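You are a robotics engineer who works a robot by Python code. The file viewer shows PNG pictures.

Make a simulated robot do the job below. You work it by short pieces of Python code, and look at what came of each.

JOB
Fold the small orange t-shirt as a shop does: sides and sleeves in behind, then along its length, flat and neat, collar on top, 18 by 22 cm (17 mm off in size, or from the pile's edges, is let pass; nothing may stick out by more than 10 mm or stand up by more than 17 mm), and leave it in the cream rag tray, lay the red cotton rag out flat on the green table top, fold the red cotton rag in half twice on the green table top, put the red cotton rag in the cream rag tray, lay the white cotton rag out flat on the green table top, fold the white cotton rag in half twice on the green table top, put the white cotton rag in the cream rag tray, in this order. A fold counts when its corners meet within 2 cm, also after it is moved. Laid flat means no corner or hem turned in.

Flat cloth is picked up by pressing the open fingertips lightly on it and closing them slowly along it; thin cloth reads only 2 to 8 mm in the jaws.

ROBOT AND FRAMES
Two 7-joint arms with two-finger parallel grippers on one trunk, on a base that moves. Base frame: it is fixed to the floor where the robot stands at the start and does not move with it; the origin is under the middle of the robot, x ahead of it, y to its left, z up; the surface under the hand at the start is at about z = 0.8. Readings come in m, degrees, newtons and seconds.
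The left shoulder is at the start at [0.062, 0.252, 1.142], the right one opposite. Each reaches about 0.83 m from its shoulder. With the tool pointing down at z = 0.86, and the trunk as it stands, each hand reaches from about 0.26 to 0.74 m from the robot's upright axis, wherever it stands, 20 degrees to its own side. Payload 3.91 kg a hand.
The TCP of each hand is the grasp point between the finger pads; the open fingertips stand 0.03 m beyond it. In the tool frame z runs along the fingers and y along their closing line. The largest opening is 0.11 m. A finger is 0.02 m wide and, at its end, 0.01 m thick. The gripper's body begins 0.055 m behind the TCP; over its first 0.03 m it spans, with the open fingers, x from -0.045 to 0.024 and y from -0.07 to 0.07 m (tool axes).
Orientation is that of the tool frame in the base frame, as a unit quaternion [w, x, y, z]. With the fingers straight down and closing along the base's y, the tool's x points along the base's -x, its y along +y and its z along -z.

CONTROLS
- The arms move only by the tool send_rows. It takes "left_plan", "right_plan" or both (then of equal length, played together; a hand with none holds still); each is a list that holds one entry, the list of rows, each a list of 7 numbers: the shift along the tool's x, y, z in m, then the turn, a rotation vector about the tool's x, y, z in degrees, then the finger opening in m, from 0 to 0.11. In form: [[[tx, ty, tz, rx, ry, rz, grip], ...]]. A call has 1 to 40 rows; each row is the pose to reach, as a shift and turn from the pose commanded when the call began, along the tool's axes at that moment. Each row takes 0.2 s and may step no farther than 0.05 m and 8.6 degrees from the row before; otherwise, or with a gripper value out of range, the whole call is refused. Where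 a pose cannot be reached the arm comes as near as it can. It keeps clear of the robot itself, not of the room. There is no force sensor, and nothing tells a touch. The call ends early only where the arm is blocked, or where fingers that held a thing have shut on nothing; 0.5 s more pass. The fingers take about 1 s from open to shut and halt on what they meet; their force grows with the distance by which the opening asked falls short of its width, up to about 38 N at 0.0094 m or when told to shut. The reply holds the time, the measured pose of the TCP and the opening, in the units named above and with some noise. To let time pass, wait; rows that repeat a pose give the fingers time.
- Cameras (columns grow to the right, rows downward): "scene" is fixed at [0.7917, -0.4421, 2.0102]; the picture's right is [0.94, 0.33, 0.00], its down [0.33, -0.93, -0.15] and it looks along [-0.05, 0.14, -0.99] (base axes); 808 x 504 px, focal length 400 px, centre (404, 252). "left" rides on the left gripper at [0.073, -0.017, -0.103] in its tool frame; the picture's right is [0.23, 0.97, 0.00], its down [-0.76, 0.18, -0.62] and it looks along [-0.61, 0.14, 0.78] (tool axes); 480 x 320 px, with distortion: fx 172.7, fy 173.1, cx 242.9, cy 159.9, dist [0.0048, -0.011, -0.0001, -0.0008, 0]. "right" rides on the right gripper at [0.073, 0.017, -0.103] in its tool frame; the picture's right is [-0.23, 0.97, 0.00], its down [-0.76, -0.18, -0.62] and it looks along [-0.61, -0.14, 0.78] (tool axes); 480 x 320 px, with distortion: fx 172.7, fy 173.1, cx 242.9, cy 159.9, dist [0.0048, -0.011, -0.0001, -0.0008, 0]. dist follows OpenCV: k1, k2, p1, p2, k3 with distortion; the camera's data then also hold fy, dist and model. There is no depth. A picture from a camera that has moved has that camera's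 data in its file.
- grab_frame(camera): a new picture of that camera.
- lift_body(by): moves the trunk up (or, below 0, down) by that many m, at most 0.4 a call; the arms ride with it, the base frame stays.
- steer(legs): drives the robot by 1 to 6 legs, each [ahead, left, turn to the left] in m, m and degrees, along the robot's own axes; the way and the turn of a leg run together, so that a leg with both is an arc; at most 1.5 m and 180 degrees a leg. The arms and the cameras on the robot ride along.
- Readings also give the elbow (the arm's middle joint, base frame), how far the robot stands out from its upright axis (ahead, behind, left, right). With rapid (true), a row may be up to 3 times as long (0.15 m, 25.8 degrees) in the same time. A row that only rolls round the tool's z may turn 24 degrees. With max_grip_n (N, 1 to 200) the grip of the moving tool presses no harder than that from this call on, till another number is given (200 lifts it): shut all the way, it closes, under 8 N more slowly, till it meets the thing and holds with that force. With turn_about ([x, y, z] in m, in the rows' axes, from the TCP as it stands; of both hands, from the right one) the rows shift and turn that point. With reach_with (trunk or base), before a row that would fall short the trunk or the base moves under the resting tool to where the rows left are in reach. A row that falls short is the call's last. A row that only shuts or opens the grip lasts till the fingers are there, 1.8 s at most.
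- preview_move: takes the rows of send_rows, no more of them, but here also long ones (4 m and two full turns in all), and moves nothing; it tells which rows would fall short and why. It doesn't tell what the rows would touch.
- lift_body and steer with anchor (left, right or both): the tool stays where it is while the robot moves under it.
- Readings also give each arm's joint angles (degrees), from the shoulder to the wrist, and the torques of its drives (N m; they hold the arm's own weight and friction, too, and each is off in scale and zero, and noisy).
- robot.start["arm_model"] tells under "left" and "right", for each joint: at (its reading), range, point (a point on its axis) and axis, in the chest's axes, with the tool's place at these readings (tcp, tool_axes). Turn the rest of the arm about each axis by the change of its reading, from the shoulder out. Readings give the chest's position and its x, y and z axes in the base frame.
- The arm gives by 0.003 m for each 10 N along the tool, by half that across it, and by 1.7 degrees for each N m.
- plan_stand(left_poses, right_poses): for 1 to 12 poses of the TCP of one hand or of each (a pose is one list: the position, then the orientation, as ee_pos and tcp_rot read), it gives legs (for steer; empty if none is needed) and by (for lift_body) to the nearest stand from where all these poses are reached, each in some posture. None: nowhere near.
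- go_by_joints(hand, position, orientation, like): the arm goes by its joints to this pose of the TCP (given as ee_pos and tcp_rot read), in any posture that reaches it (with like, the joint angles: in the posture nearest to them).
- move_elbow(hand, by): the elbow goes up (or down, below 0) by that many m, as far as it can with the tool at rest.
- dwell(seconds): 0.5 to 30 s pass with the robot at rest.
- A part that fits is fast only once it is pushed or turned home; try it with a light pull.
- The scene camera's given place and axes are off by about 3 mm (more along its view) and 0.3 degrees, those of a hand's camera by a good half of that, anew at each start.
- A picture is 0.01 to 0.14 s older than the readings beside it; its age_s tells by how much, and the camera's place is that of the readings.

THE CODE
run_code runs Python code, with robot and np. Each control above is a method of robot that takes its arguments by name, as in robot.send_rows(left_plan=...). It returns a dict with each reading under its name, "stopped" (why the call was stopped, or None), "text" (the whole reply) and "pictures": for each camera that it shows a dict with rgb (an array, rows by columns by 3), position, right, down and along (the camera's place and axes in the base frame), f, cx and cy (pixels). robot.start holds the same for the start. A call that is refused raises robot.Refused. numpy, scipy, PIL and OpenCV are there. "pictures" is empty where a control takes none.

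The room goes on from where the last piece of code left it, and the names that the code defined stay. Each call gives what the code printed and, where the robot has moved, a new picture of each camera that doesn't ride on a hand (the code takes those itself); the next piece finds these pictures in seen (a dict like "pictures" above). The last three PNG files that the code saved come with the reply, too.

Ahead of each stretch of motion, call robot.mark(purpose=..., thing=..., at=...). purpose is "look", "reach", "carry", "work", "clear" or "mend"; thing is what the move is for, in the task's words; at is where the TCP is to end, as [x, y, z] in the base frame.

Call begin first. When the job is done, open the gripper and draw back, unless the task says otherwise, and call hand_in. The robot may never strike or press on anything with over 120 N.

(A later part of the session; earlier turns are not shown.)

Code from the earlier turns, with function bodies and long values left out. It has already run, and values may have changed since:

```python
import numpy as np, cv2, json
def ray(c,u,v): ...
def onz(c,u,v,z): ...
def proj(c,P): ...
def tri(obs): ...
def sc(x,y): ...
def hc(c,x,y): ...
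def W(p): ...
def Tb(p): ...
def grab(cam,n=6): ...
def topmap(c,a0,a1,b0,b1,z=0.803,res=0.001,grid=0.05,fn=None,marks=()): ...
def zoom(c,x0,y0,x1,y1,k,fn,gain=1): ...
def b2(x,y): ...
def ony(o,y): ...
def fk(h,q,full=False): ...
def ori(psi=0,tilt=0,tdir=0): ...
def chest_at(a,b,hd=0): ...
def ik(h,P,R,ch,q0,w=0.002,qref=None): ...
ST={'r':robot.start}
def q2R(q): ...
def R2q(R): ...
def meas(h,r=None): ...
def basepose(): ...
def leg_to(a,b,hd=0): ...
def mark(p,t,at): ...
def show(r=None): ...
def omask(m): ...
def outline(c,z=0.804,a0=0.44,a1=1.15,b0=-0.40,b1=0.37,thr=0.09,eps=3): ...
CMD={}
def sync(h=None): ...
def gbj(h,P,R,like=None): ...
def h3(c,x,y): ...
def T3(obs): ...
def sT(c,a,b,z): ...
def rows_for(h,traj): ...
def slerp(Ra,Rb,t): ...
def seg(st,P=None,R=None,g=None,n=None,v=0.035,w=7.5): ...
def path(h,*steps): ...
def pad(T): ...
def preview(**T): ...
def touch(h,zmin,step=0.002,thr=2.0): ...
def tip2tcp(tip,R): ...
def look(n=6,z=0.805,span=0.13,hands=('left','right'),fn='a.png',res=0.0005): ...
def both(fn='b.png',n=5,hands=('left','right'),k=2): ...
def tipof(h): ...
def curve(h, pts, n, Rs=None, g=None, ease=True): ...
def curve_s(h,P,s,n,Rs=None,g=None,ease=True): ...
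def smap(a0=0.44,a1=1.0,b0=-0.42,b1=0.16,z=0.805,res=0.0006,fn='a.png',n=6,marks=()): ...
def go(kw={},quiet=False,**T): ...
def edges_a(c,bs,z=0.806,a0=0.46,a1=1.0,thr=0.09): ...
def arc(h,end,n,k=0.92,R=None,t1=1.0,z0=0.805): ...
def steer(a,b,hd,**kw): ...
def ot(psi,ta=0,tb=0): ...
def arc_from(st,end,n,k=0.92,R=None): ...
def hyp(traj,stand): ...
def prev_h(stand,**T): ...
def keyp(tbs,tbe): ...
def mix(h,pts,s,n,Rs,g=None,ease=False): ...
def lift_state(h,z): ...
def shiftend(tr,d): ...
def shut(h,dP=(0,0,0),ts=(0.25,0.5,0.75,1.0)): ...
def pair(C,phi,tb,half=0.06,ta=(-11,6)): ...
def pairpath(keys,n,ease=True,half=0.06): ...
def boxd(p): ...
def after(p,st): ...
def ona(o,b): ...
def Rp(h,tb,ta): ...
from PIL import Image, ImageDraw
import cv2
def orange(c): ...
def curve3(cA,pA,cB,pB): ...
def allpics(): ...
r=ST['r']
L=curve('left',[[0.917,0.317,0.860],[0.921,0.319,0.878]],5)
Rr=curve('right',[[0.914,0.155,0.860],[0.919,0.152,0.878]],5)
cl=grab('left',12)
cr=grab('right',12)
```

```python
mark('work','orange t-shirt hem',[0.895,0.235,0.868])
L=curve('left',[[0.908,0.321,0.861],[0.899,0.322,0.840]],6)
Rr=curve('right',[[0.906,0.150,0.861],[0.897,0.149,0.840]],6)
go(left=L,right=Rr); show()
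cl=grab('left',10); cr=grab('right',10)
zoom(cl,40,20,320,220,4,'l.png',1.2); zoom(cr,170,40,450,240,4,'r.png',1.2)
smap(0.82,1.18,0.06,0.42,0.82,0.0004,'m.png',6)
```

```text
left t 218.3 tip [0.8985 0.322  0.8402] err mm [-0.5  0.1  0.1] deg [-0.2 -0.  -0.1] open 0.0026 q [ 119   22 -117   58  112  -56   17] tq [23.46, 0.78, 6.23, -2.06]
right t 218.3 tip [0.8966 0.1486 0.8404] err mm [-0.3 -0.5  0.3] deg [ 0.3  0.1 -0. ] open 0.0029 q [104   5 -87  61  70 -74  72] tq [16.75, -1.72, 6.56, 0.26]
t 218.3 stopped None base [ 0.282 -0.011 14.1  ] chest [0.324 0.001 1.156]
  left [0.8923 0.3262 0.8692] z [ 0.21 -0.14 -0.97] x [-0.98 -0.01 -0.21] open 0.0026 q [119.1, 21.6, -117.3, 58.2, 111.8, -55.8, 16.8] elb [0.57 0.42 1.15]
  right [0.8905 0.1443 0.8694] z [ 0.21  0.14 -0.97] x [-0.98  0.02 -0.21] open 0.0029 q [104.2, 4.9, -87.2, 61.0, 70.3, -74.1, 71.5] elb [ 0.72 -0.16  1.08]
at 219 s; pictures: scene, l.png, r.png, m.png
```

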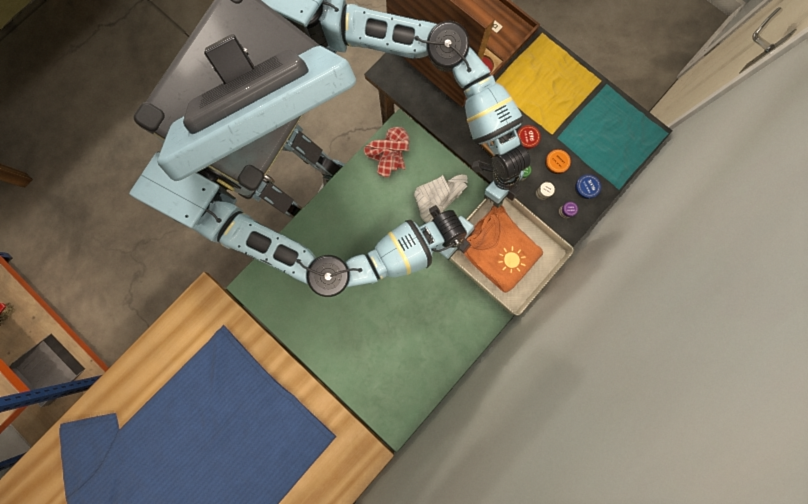

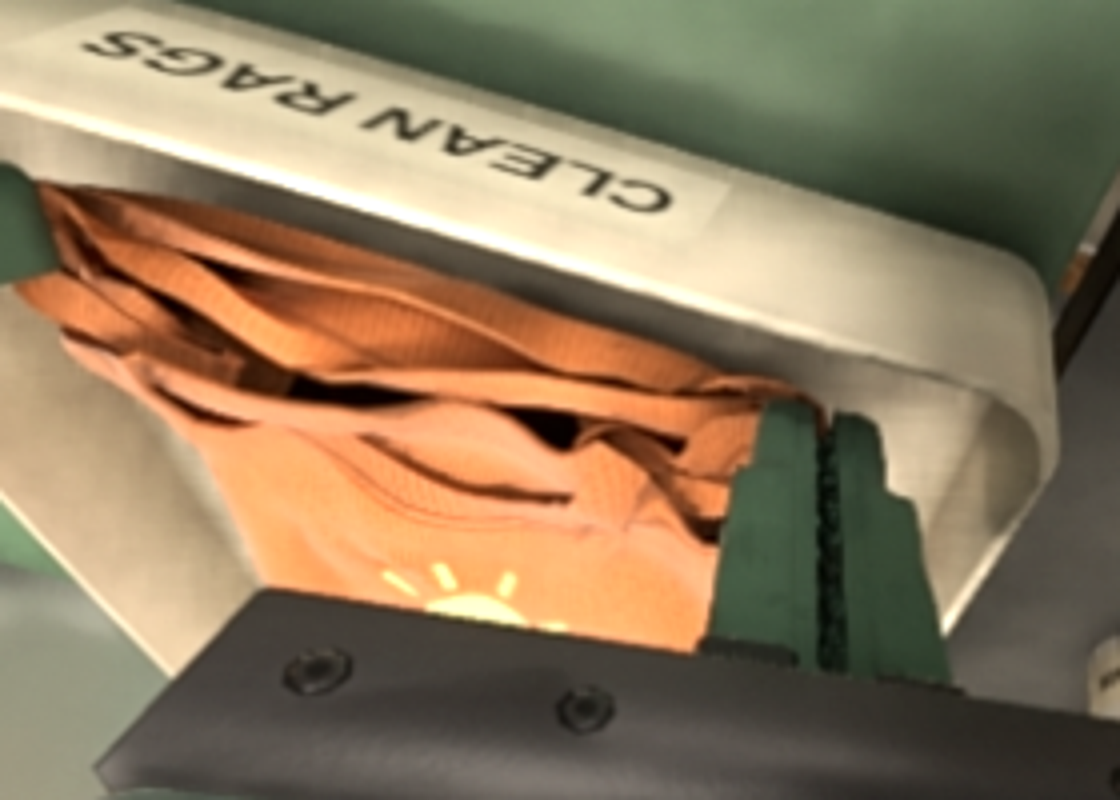

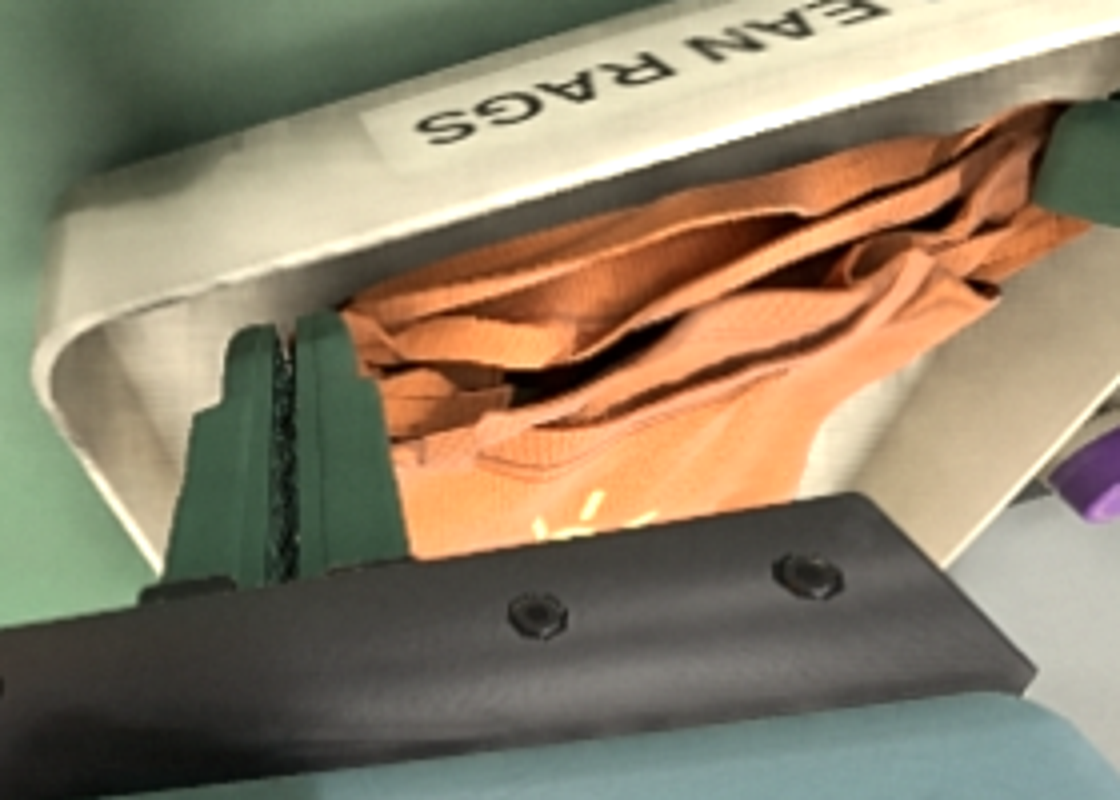

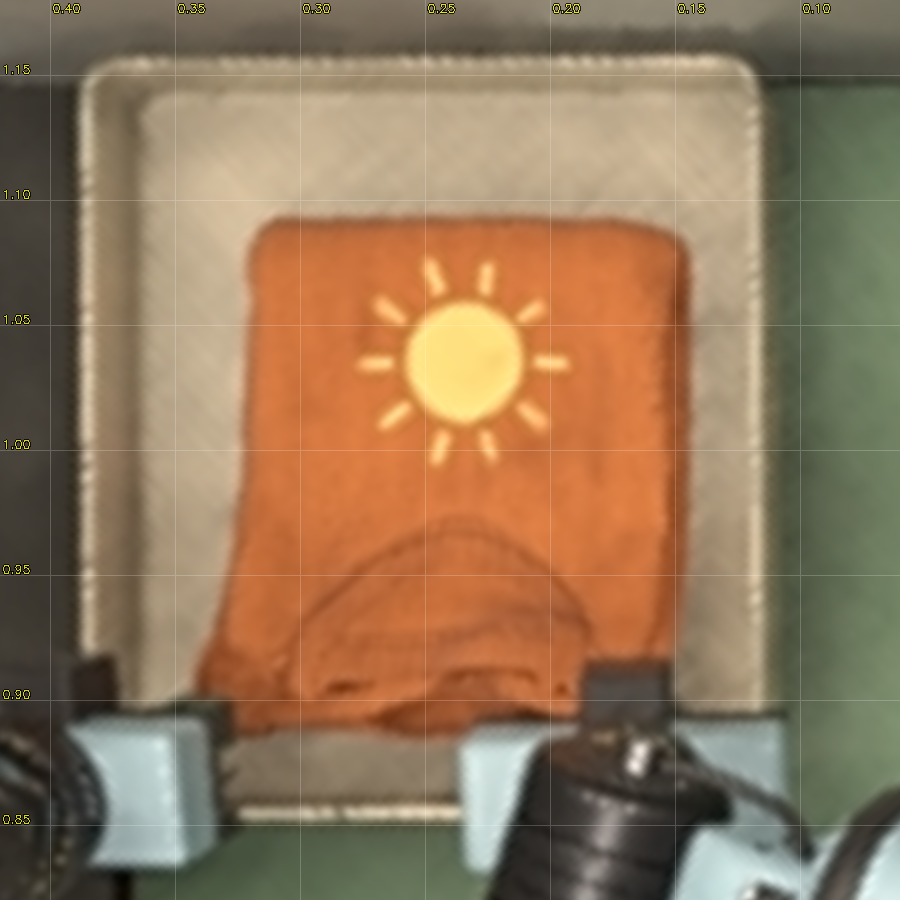

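```python
cl=grab('left',14); cr=grab('right',14)
topmap(cl,0.87,0.97,0.13,0.34,0.84,0.00018,0.01,'l.png')
topmap(cr,0.87,0.97,0.13,0.34,0.84,0.00018,0.01,'r.png')
smap(0.86,0.97,0.14,0.36,0.84,0.00018,'m.png',16)
print(Tb(cl['position']),Tb(cr['position']))
```

```text
[0.7992 0.3228 0.9566] [0.7988 0.1479 0.9564]
at 219 s; pictures: l.png, r.png, m.png
```

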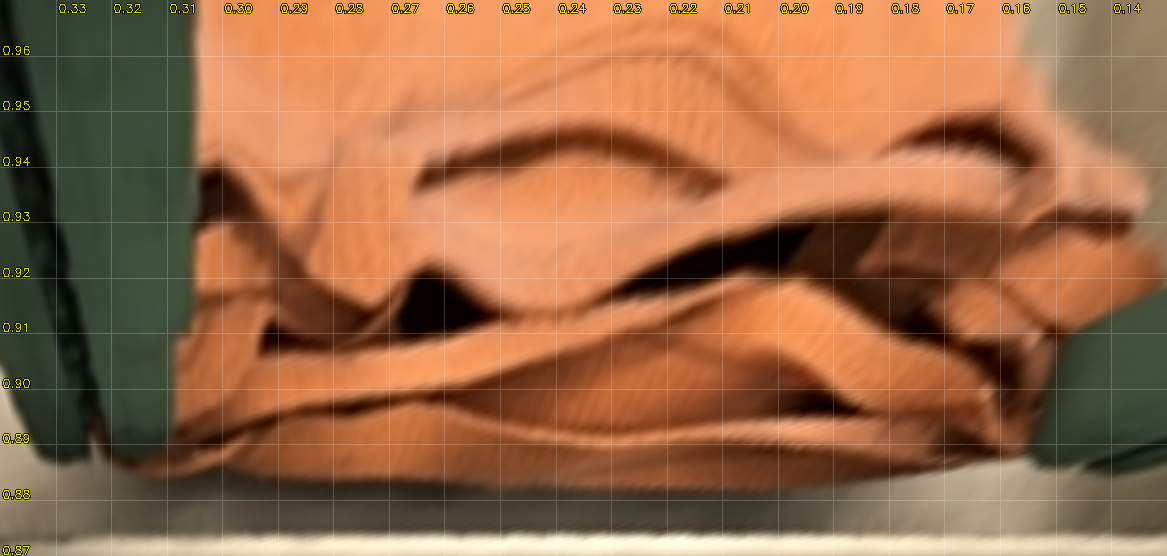

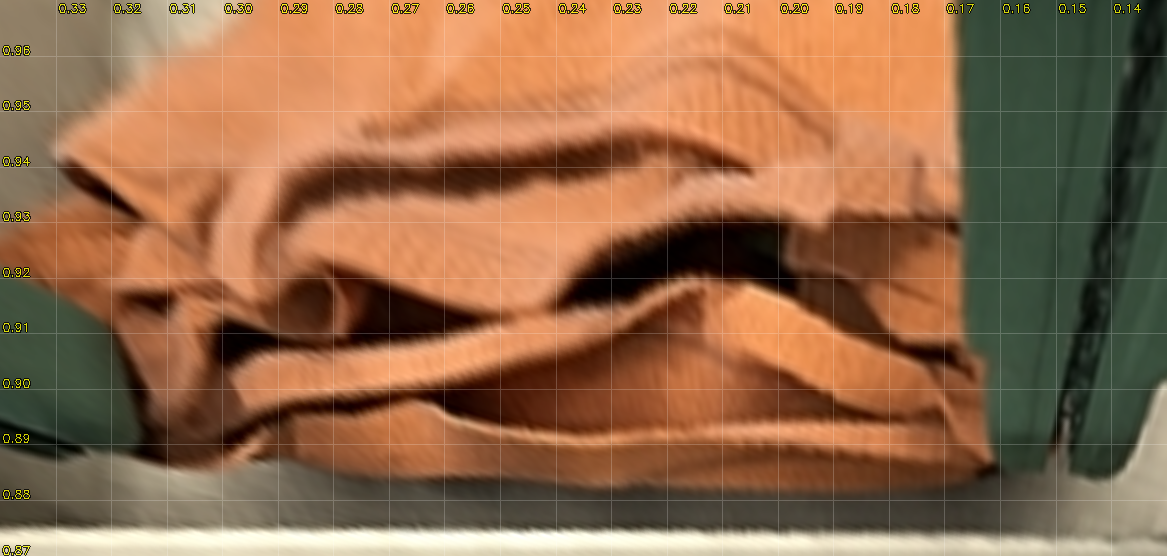

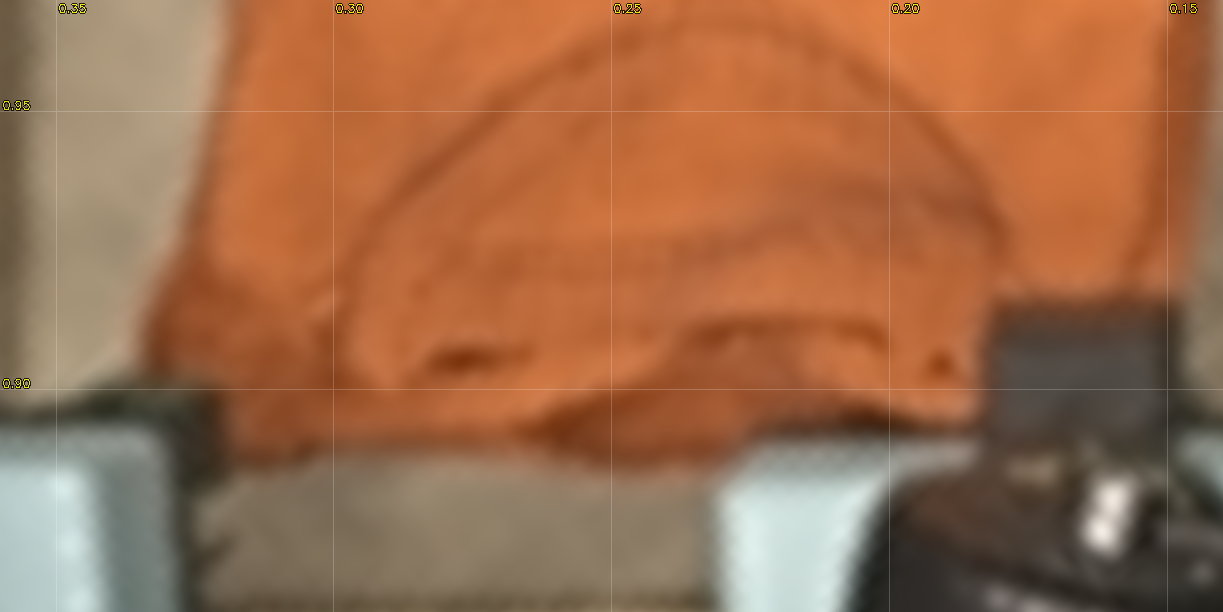

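```python
def enh(c,x0,y0,x1,y1,k,fn,sig=1.2,amt=1.5,gam=0.7):
    im=np.clip(c['rgb'],0,255).astype(np.float32)[y0:y1,x0:x1]
    im=cv2.resize(im,None,fx=k,fy=k,interpolation=cv2.INTER_LANCZOS4)
    bl=cv2.GaussianBlur(im,(0,0),sig*k)
    im=np.clip(im+amt*(im-bl),0,255)
    im=255*(im/255)**gam
    Image.fromarray(im.astype(np.uint8)).save(fn)
cl=grab('left',24); cr=grab('right',24)
enh(cl,115,70,260,160,9,'l.png',amt=1.0); enh(cr,240,45,385,135,9,'r.png',amt=1.0)
```

```text
at 219 s; pictures: l.png, r.png
```

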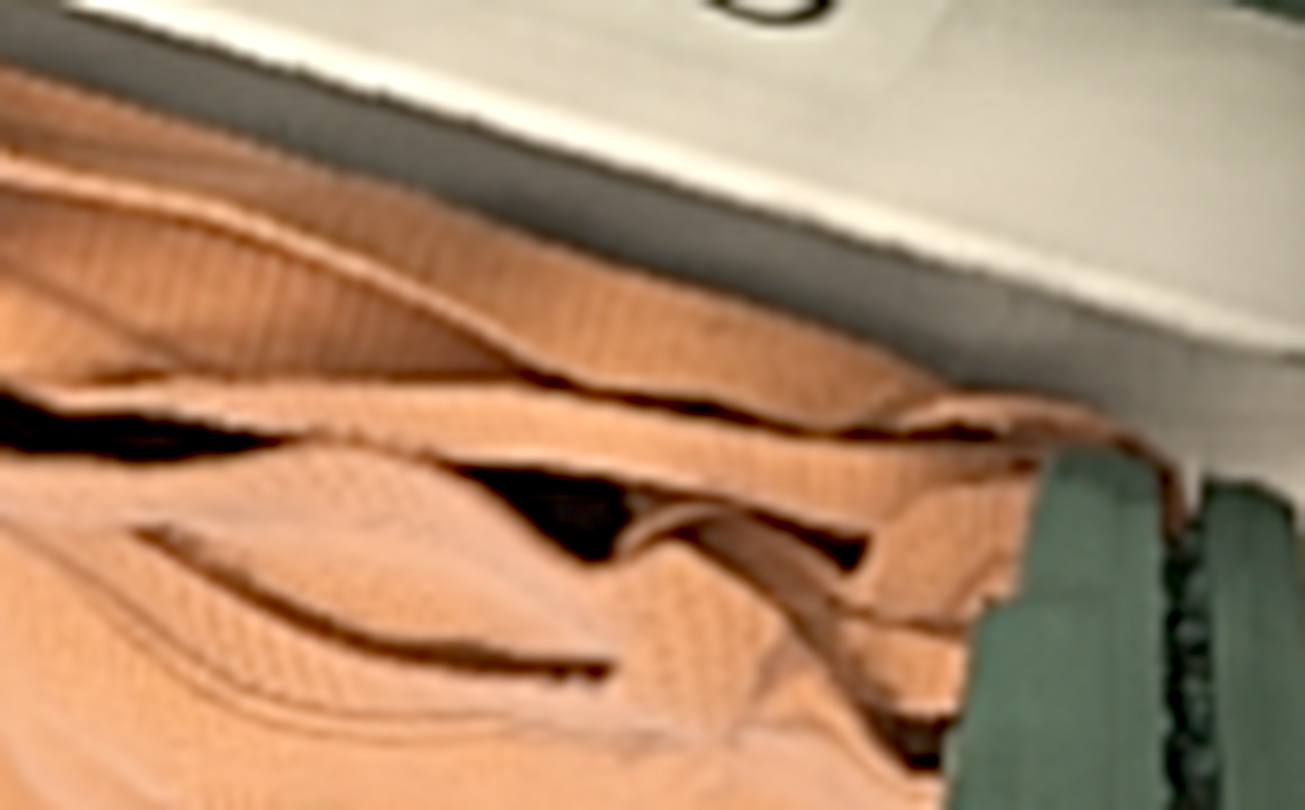

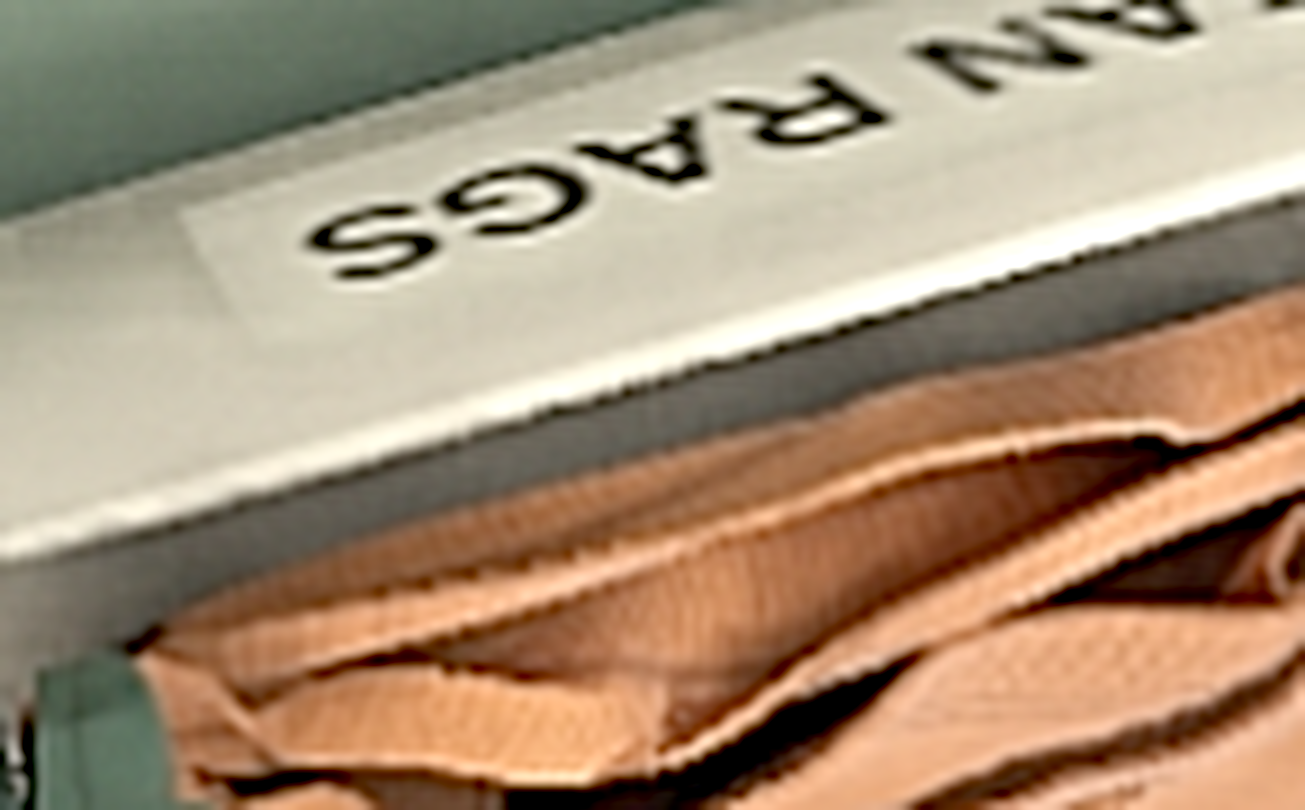

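```python
mark('work','orange t-shirt hem',[0.92,0.235,0.85])
L=curve('left',[[0.900,0.317,0.836],[0.908,0.316,0.829],[0.920,0.316,0.824],[0.932,0.317,0.821]],9)
Rr=curve('right',[[0.899,0.154,0.836],[0.907,0.155,0.829],[0.919,0.155,0.824],[0.931,0.154,0.821]],9)
preview(left=L,right=Rr)
go(left=L,right=Rr); show()
cl=grab('left',10); cr=grab('right',10)
zoom(cl,40,20,320,220,4,'l.png',1.2); zoom(cr,170,40,450,240,4,'r.png',1.2)
smap(0.82,1.18,0.06,0.42,0.82,0.0004,'m.png',6)
```

```text
every row is in reach
left t 220.9 tip [0.9321 0.3163 0.8217] err mm [ 0.  -0.5  0.6] deg [-0.3 -0.  -0.1] open 0.0026 q [ 113   13 -113   39  114  -60    8] tq [23.51, 0.65, 4.71, -2.5]
right t 220.9 tip [0.9306 0.1538 0.8207] err mm [-0.6 -0.3 -0.4] deg [ 0.1 -0.3 -0. ] open 0.0029 q [103  -1 -86  45  71 -71  62] tq [17.3, -1.73, 5.54, 0.25]
t 220.9 stopped None base [ 0.282 -0.011 14.1  ] chest [0.323 0.001 1.156]
  left [0.9258 0.3206 0.8507] z [ 0.21 -0.14 -0.97] x [-0.98 -0.01 -0.21] open 0.0026 q [112.6, 12.7, -113.2, 38.8, 114.0, -59.6, 7.6] elb [0.59 0.37 1.12]
  right [0.9242 0.1496 0.8497] z [ 0.21  0.14 -0.97] x [-0.98  0.02 -0.21] open 0.0029 q [102.8, -1.3, -86.1, 44.7, 70.9, -70.7, 61.6] elb [ 0.71 -0.13  1.07]
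at 222 s; pictures: scene, l.png, r.png, m.png
```

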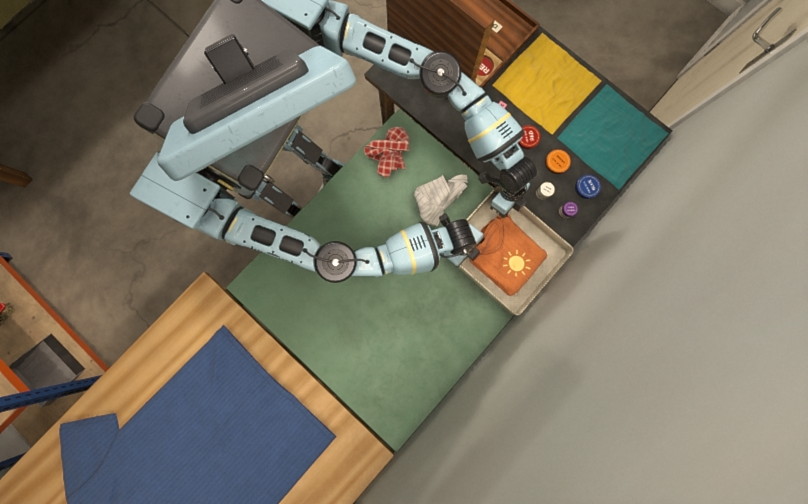

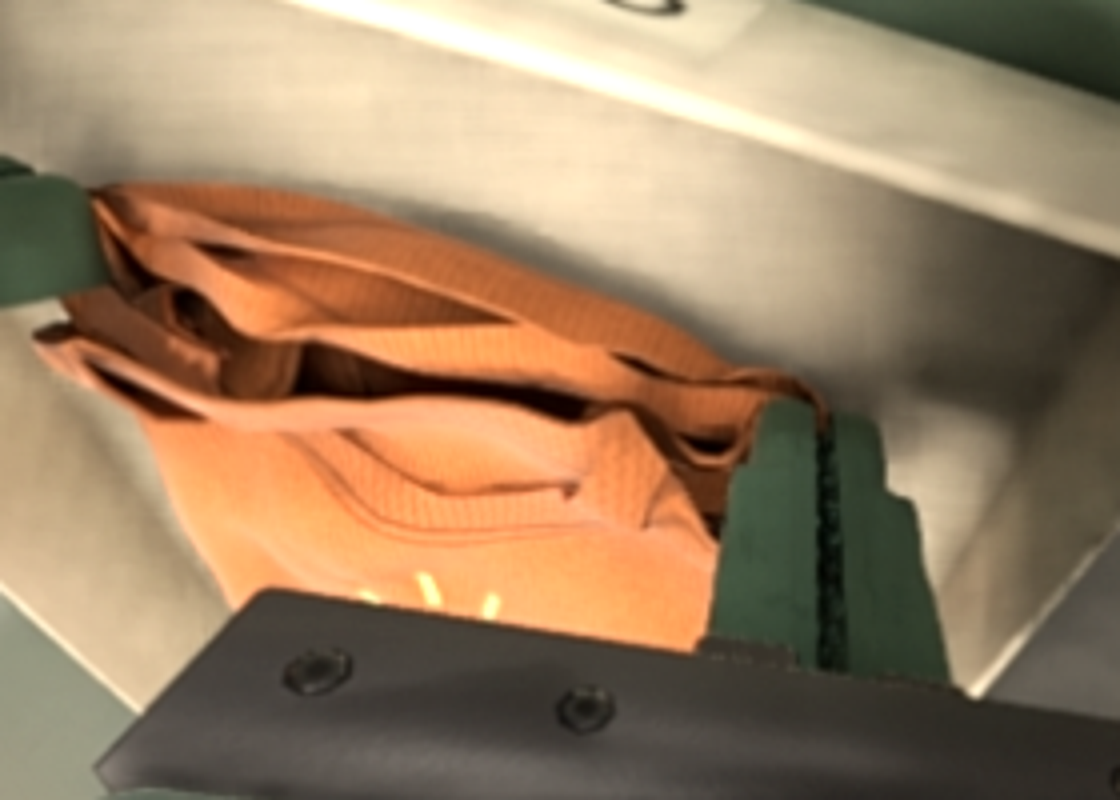

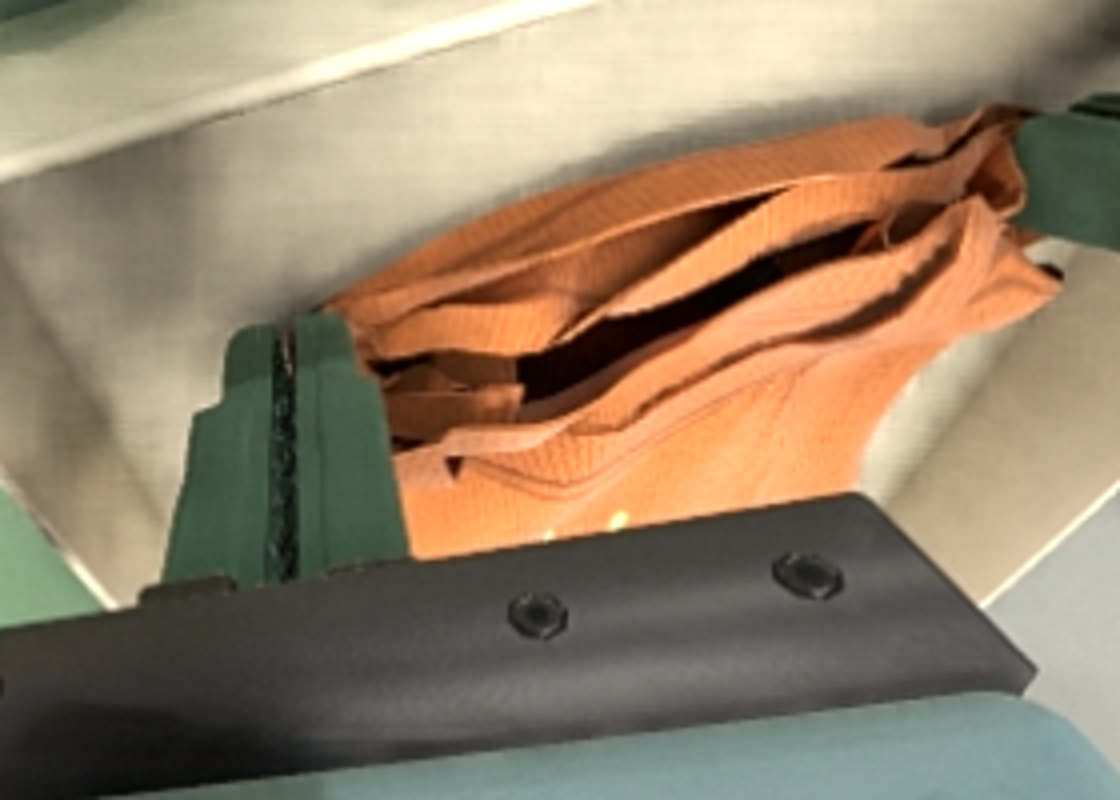

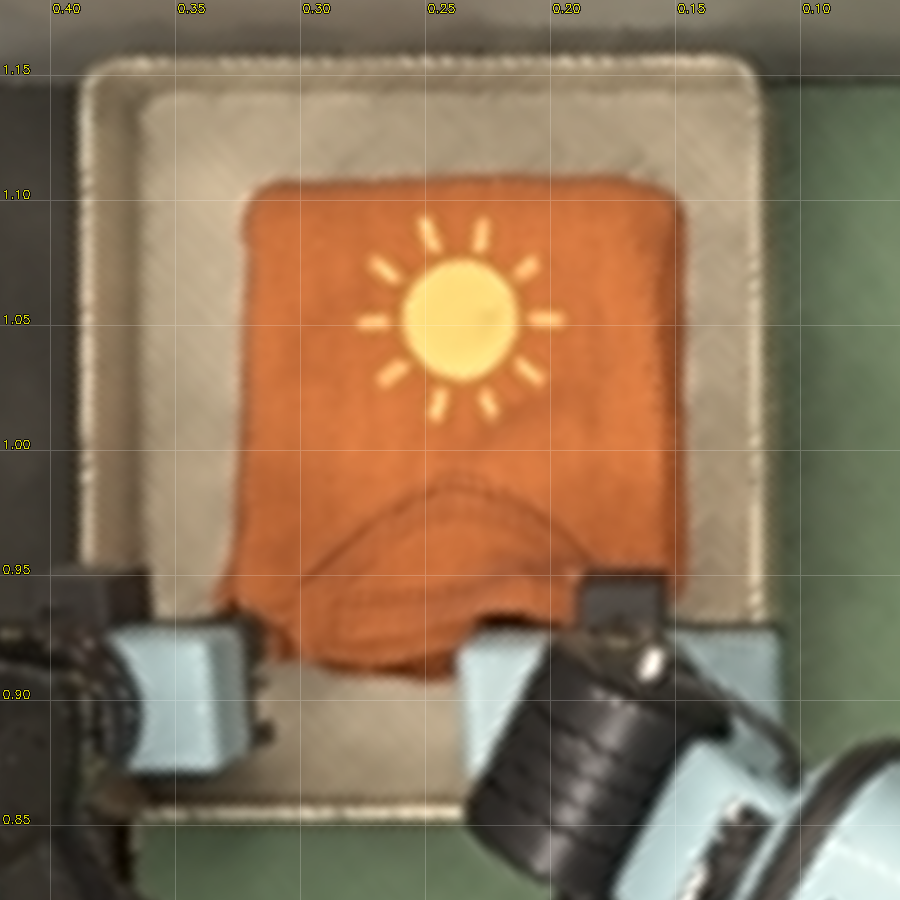

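```python
cl=grab('left',20); cr=grab('right',20)
topmap(cl,0.89,0.99,0.13,0.34,0.82,0.00018,0.01,'l.png')
topmap(cr,0.89,0.99,0.13,0.34,0.82,0.00018,0.01,'r.png')
enh(cr,240,55,440,135,6,'m.png',amt=1.2,gam=0.9)
print(Tb(cl['position']),Tb(cr['position']))
```

```text
[0.8322 0.3172 0.9375] [0.8321 0.1536 0.9365]
at 226 s; pictures: l.png, r.png, m.png
```

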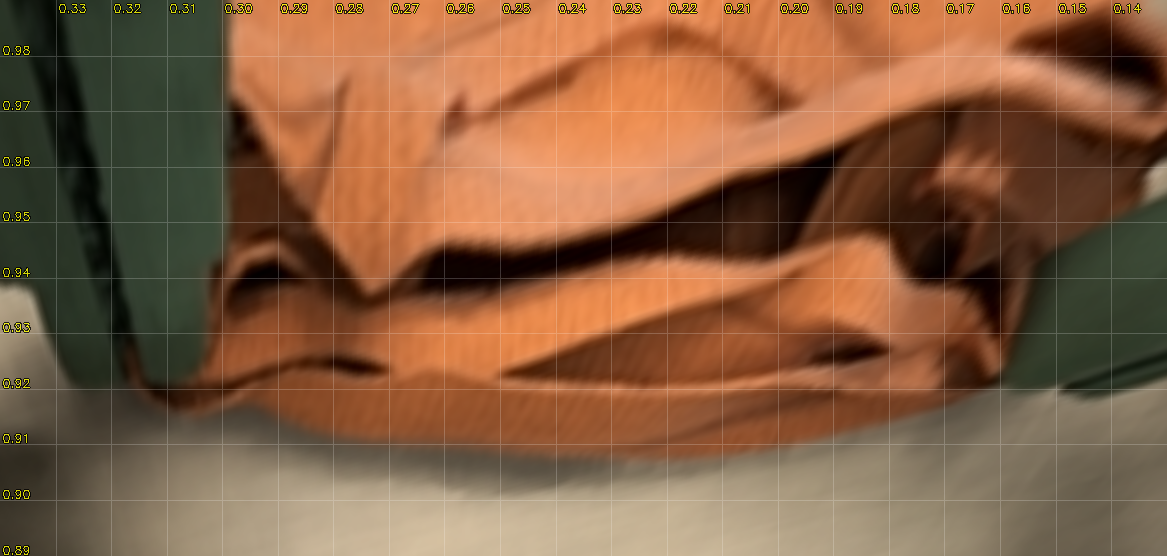

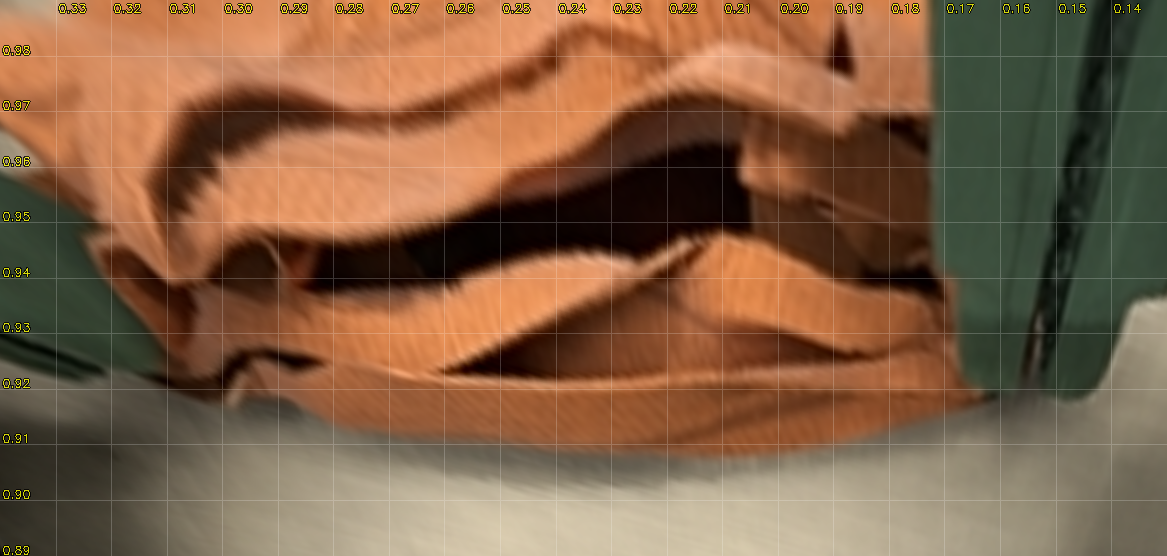

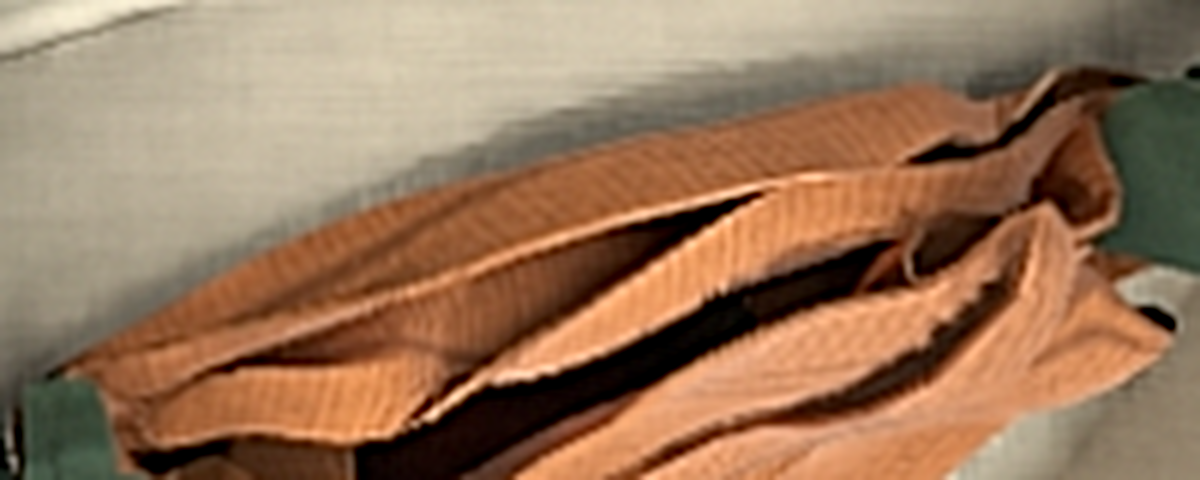

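```python
c1=dict(cl); c2=dict(cr)
c1['position']=W(np.array([0.8212,0.319,0.9938])); c2['position']=W(np.array([0.8209,0.1512,0.9941]))
f1=lambda x,y:(40+x/4-0.5+0.125,20+y/4-0.5+0.125); f2=lambda x,y:(170+x/4-0.375,40+y/4-0.375)
print('sun',T3([(c1,*f1(537,533)),(c2,*f2(513,465))]))
for pl,pr in [((474,555),(428,492)),((516,587),(451,523)),((559,604),(490,530)),((599,598),(536,525)),((622,564),(580,494)),((607,523),(598,450)),((566,484),(587,414))]:
    print(T3([(c1,*f1(*pl)),(c2,*f2(*pr))]))
for z in (0.82,0.83,0.84): print(z,Tb(onz(c1,*f1(450,600),z)).round(3),Tb(onz(c2,*f2(600,528),z)).round(3))
# present thin line
def top(c,a,b,z=0.82): return proj(c,W(np.array([a,b,z])))
for pl,pr,nm in [((0.9235,0.251),(0.9235,0.262),'junction'),((0.947,0.185),(0.948,0.213),'arch top'),((0.937,0.274),(0.939,0.309),'collar tip L'),((0.926,0.283),(0.926,0.293),'notch')]:
    print(nm,T3([(cl,*np.ravel(top(cl,*pl))[:2]),(cr,*np.ravel(top(cr,*pr))[:2])]))
```

```text
sun (array([1.0382, 0.2235, 0.832 ]), [0.0003, 0.0003])
(array([1.0613, 0.1931, 0.8254]), [0.0077, 0.0077])
(array([1.0936, 0.203 , 0.8182]), [0.0045, 0.0045])
(array([1.1051, 0.2211, 0.8169]), [0.0017, 0.0017])
(array([1.0963, 0.24  , 0.8199]), [0.0038, 0.0038])
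(array([1.0614, 0.2525, 0.8282]), [0.0078, 0.0078])
(array([1.0245, 0.2511, 0.8375]), [0.0066, 0.0066])
(array([0.9987, 0.2414, 0.8441]), [0.0041, 0.0041])
0.82 [1.127 0.165 0.82 ] [1.122 0.275 0.82 ]
0.83 [1.109 0.174 0.83 ] [1.105 0.268 0.83 ]
0.84 [1.092 0.183 0.84 ] [1.087 0.26  0.84 ]
junction (array([0.9178, 0.2552, 0.8274]), [0.0, 0.0])
arch top (array([0.9306, 0.2041, 0.8372]), [0.0002, 0.0002])
collar tip L (array([0.9196, 0.2814, 0.8404]), [0.0005, 0.0005])
notch (array([0.9206, 0.285 , 0.8267]), [0.0, 0.0])
at 226 s; pictures: none, as the robot has not moved
```

```python
mark('mend','orange t-shirt hem',[0.915,0.235,0.885])
L=curve('left',[[0.922,0.315,0.836],[0.921,0.311,0.856]],6)
Rr=curve('right',[[0.921,0.156,0.836],[0.920,0.159,0.858]],6)
go(left=L,right=Rr); show()
cl=grab('left',12); cr=grab('right',12)
topmap(cl,0.885,0.985,0.13,0.34,0.845,0.00018,0.01,'l.png')
topmap(cr,0.885,0.985,0.13,0.34,0.845,0.00018,0.01,'r.png')
smap(0.82,1.18,0.06,0.42,0.82,0.0004,'m.png',6)
```

```text
left t 227.5 tip [0.9206 0.31   0.8565] err mm [-0.4 -0.9  0.4] deg [-0.2 -0.  -0.1] open 0.0026 q [ 119   17 -116   50  114  -59   14] tq [23.05, 0.95, 5.73, -2.5]
right t 227.5 tip [0.9195 0.1584 0.8581] err mm [-0.7 -0.6  0. ] deg [ 0.1 -0.3 -0. ] open 0.0029 q [106   1 -85  51  71 -75  65] tq [17.33, -0.55, 6.05, 0.59]
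t 227.5 stopped None base [ 0.282 -0.011 14.1  ] chest [0.324 0.001 1.155]
  left [0.9144 0.3143 0.8855] z [ 0.21 -0.14 -0.97] x [-0.98 -0.01 -0.21] open 0.0026 q [118.8, 16.6, -116.0, 49.8, 114.4, -59.3, 13.6] elb [0.58 0.39 1.15]
  right [0.9131 0.1542 0.8871] z [ 0.21  0.14 -0.97] x [-0.98  0.02 -0.21] open 0.0029 q [105.6, 0.6, -84.7, 51.4, 71.0, -75.1, 65.4] elb [ 0.71 -0.14  1.09]
at 228 s; pictures: scene, l.png, r.png, m.png
```

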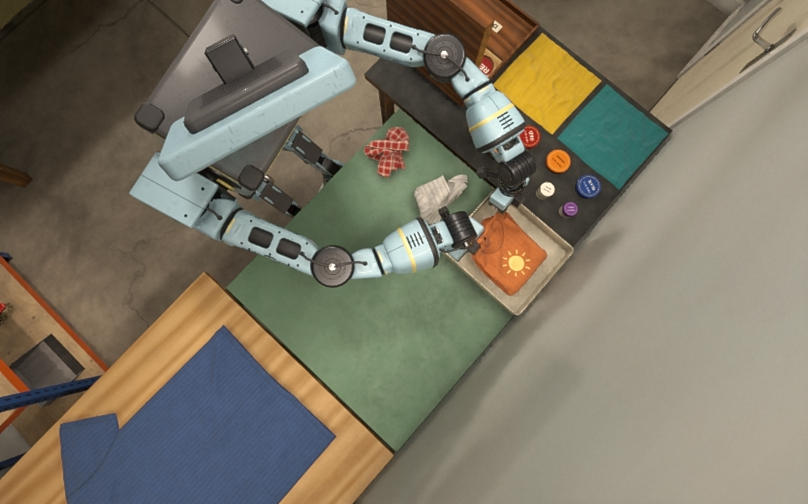

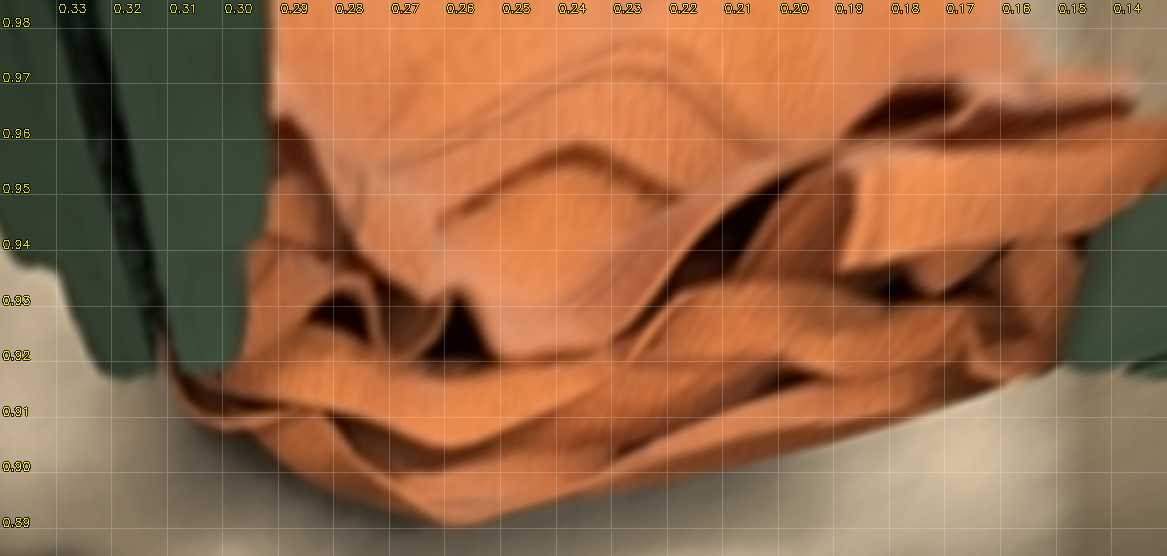

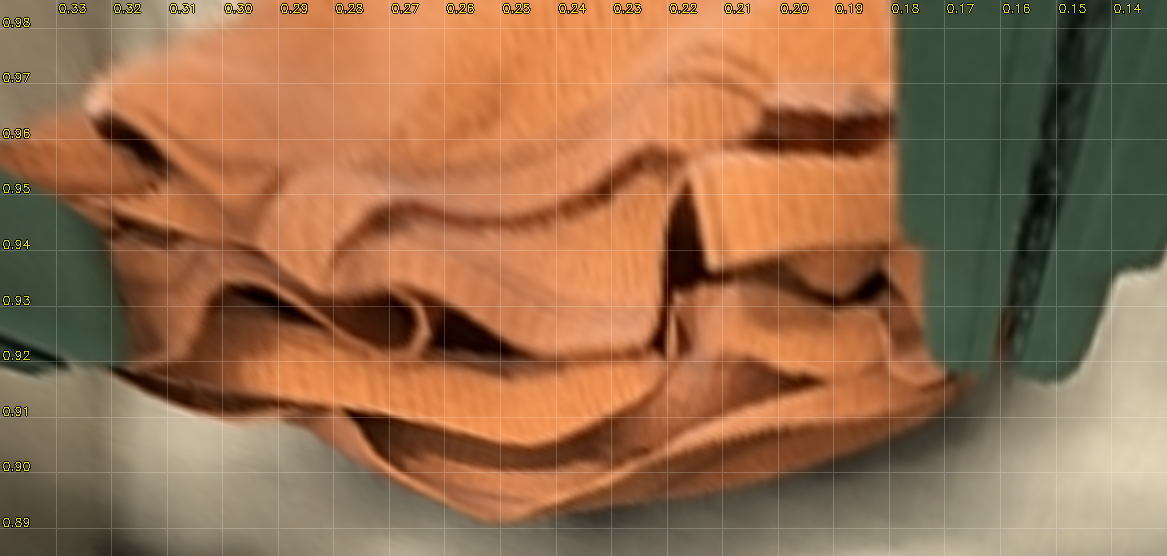

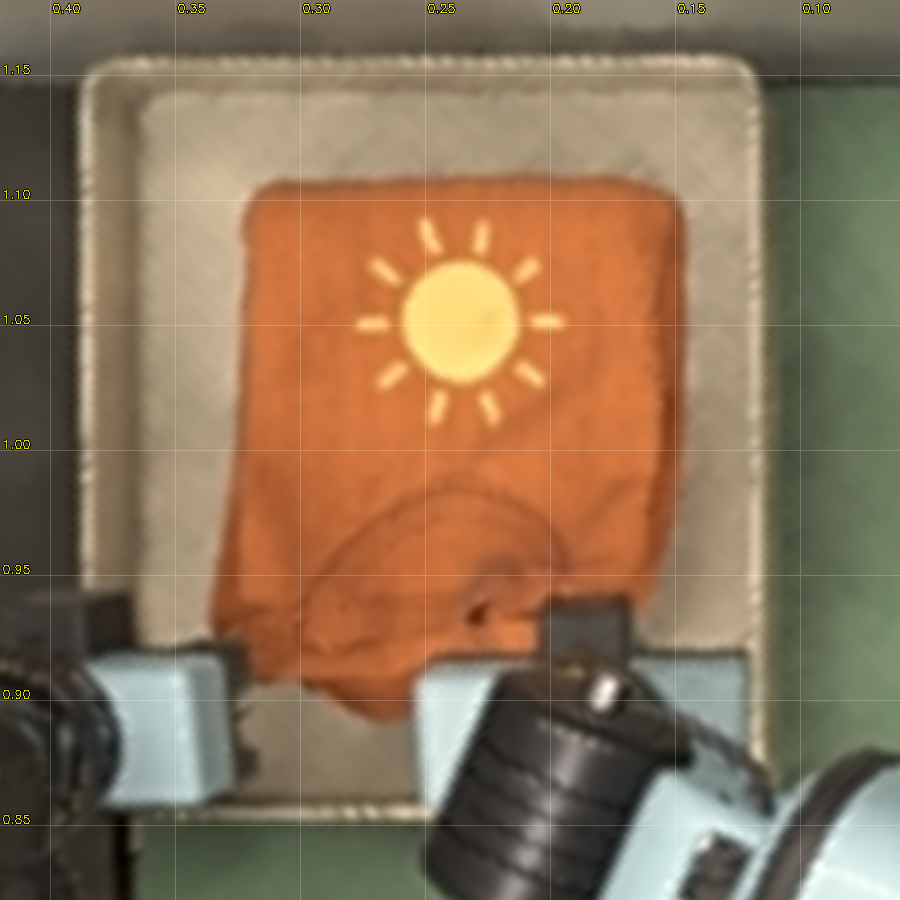

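```python
mark('work','orange t-shirt hem',[0.895,0.235,0.843])
L=curve('left',[[0.910,0.314,0.838],[0.903,0.317,0.822],[0.900,0.318,0.813]],7)
Rr=curve('right',[[0.909,0.157,0.839],[0.902,0.154,0.822],[0.899,0.153,0.813]],7)
go(left=L,right=Rr)
mark('clear','orange t-shirt hem',[0.895,0.235,0.89])
def rel(h,sg,g=0.02):
    p,R,_=CMD[h]
    return path(h,dict(P=p+[0,sg*0.004,0],g=0.010,n=2),dict(P=p+[0,sg*0.010,0.001],g=g,n=2),dict(P=p+[0.0,sg*0.011,0.02],n=2),dict(P=p+[0.015,sg*0.008,0.055],n=3))
go(left=rel('left',1),right=rel('right',-1)); show()
cl=grab('left',12); cr=grab('right',12)
topmap(cl,0.87,1.0,0.12,0.35,0.815,0.0002,0.01,'l.png')
topmap(cr,0.87,1.0,0.12,0.35,0.815,0.0002,0.01,'r.png')
smap(0.82,1.18,0.06,0.42,0.82,0.0004,'m.png',6)
```

```text
left t 229.4 tip [0.8995 0.3179 0.8129] err mm [-0.5  0.1 -0.2] deg [-0.3 -0.  -0.1] open 0.0026 q [ 116   20 -117   56  111  -54   16] tq [23.7, 1.47, 5.9, -1.8]
right t 229.4 tip [0.8981 0.1533 0.8135] err mm [-1.   0.3  0.4] deg [ 0.  -0.2 -0.1] open 0.0029 q [102   3 -88  57  69 -72  70] tq [16.73, -1.13, 6.04, 0.71]
left t 231.8 tip [0.9143 0.3253 0.868 ] err mm [-0.7 -0.5 -0.1] deg [-0.3 -0.  -0.2] open 0.0202 q [ 120   19 -116   52  114  -60   13] tq [23.29, 1.19, 5.53, -1.7]
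right t 231.8 tip [0.9141 0.1445 0.8681] err mm [-0.1 -0.5  0. ] deg [-0.1 -0.3 -0.1] open 0.0204 q [107   4 -86  58  72 -76  68] tq [17.0, -0.99, 6.49, 0.21]
t 231.8 stopped None base [ 0.282 -0.011 14.1  ] chest [0.323 0.001 1.156]
  left [0.9081 0.3296 0.897 ] z [ 0.21 -0.14 -0.97] x [-0.98 -0.01 -0.21] open 0.0202 q [120.1, 19.4, -115.6, 52.3, 113.9, -60.0, 13.3] elb [0.57 0.41 1.16]
  right [0.9077 0.1404 0.8971] z [ 0.21  0.14 -0.97] x [-0.98  0.02 -0.21] open 0.0204 q [106.9, 4.5, -86.1, 58.0, 72.3, -75.8, 68.4] elb [ 0.72 -0.16  1.1 ]
at 232 s; pictures: scene, l.png, r.png, m.png
```

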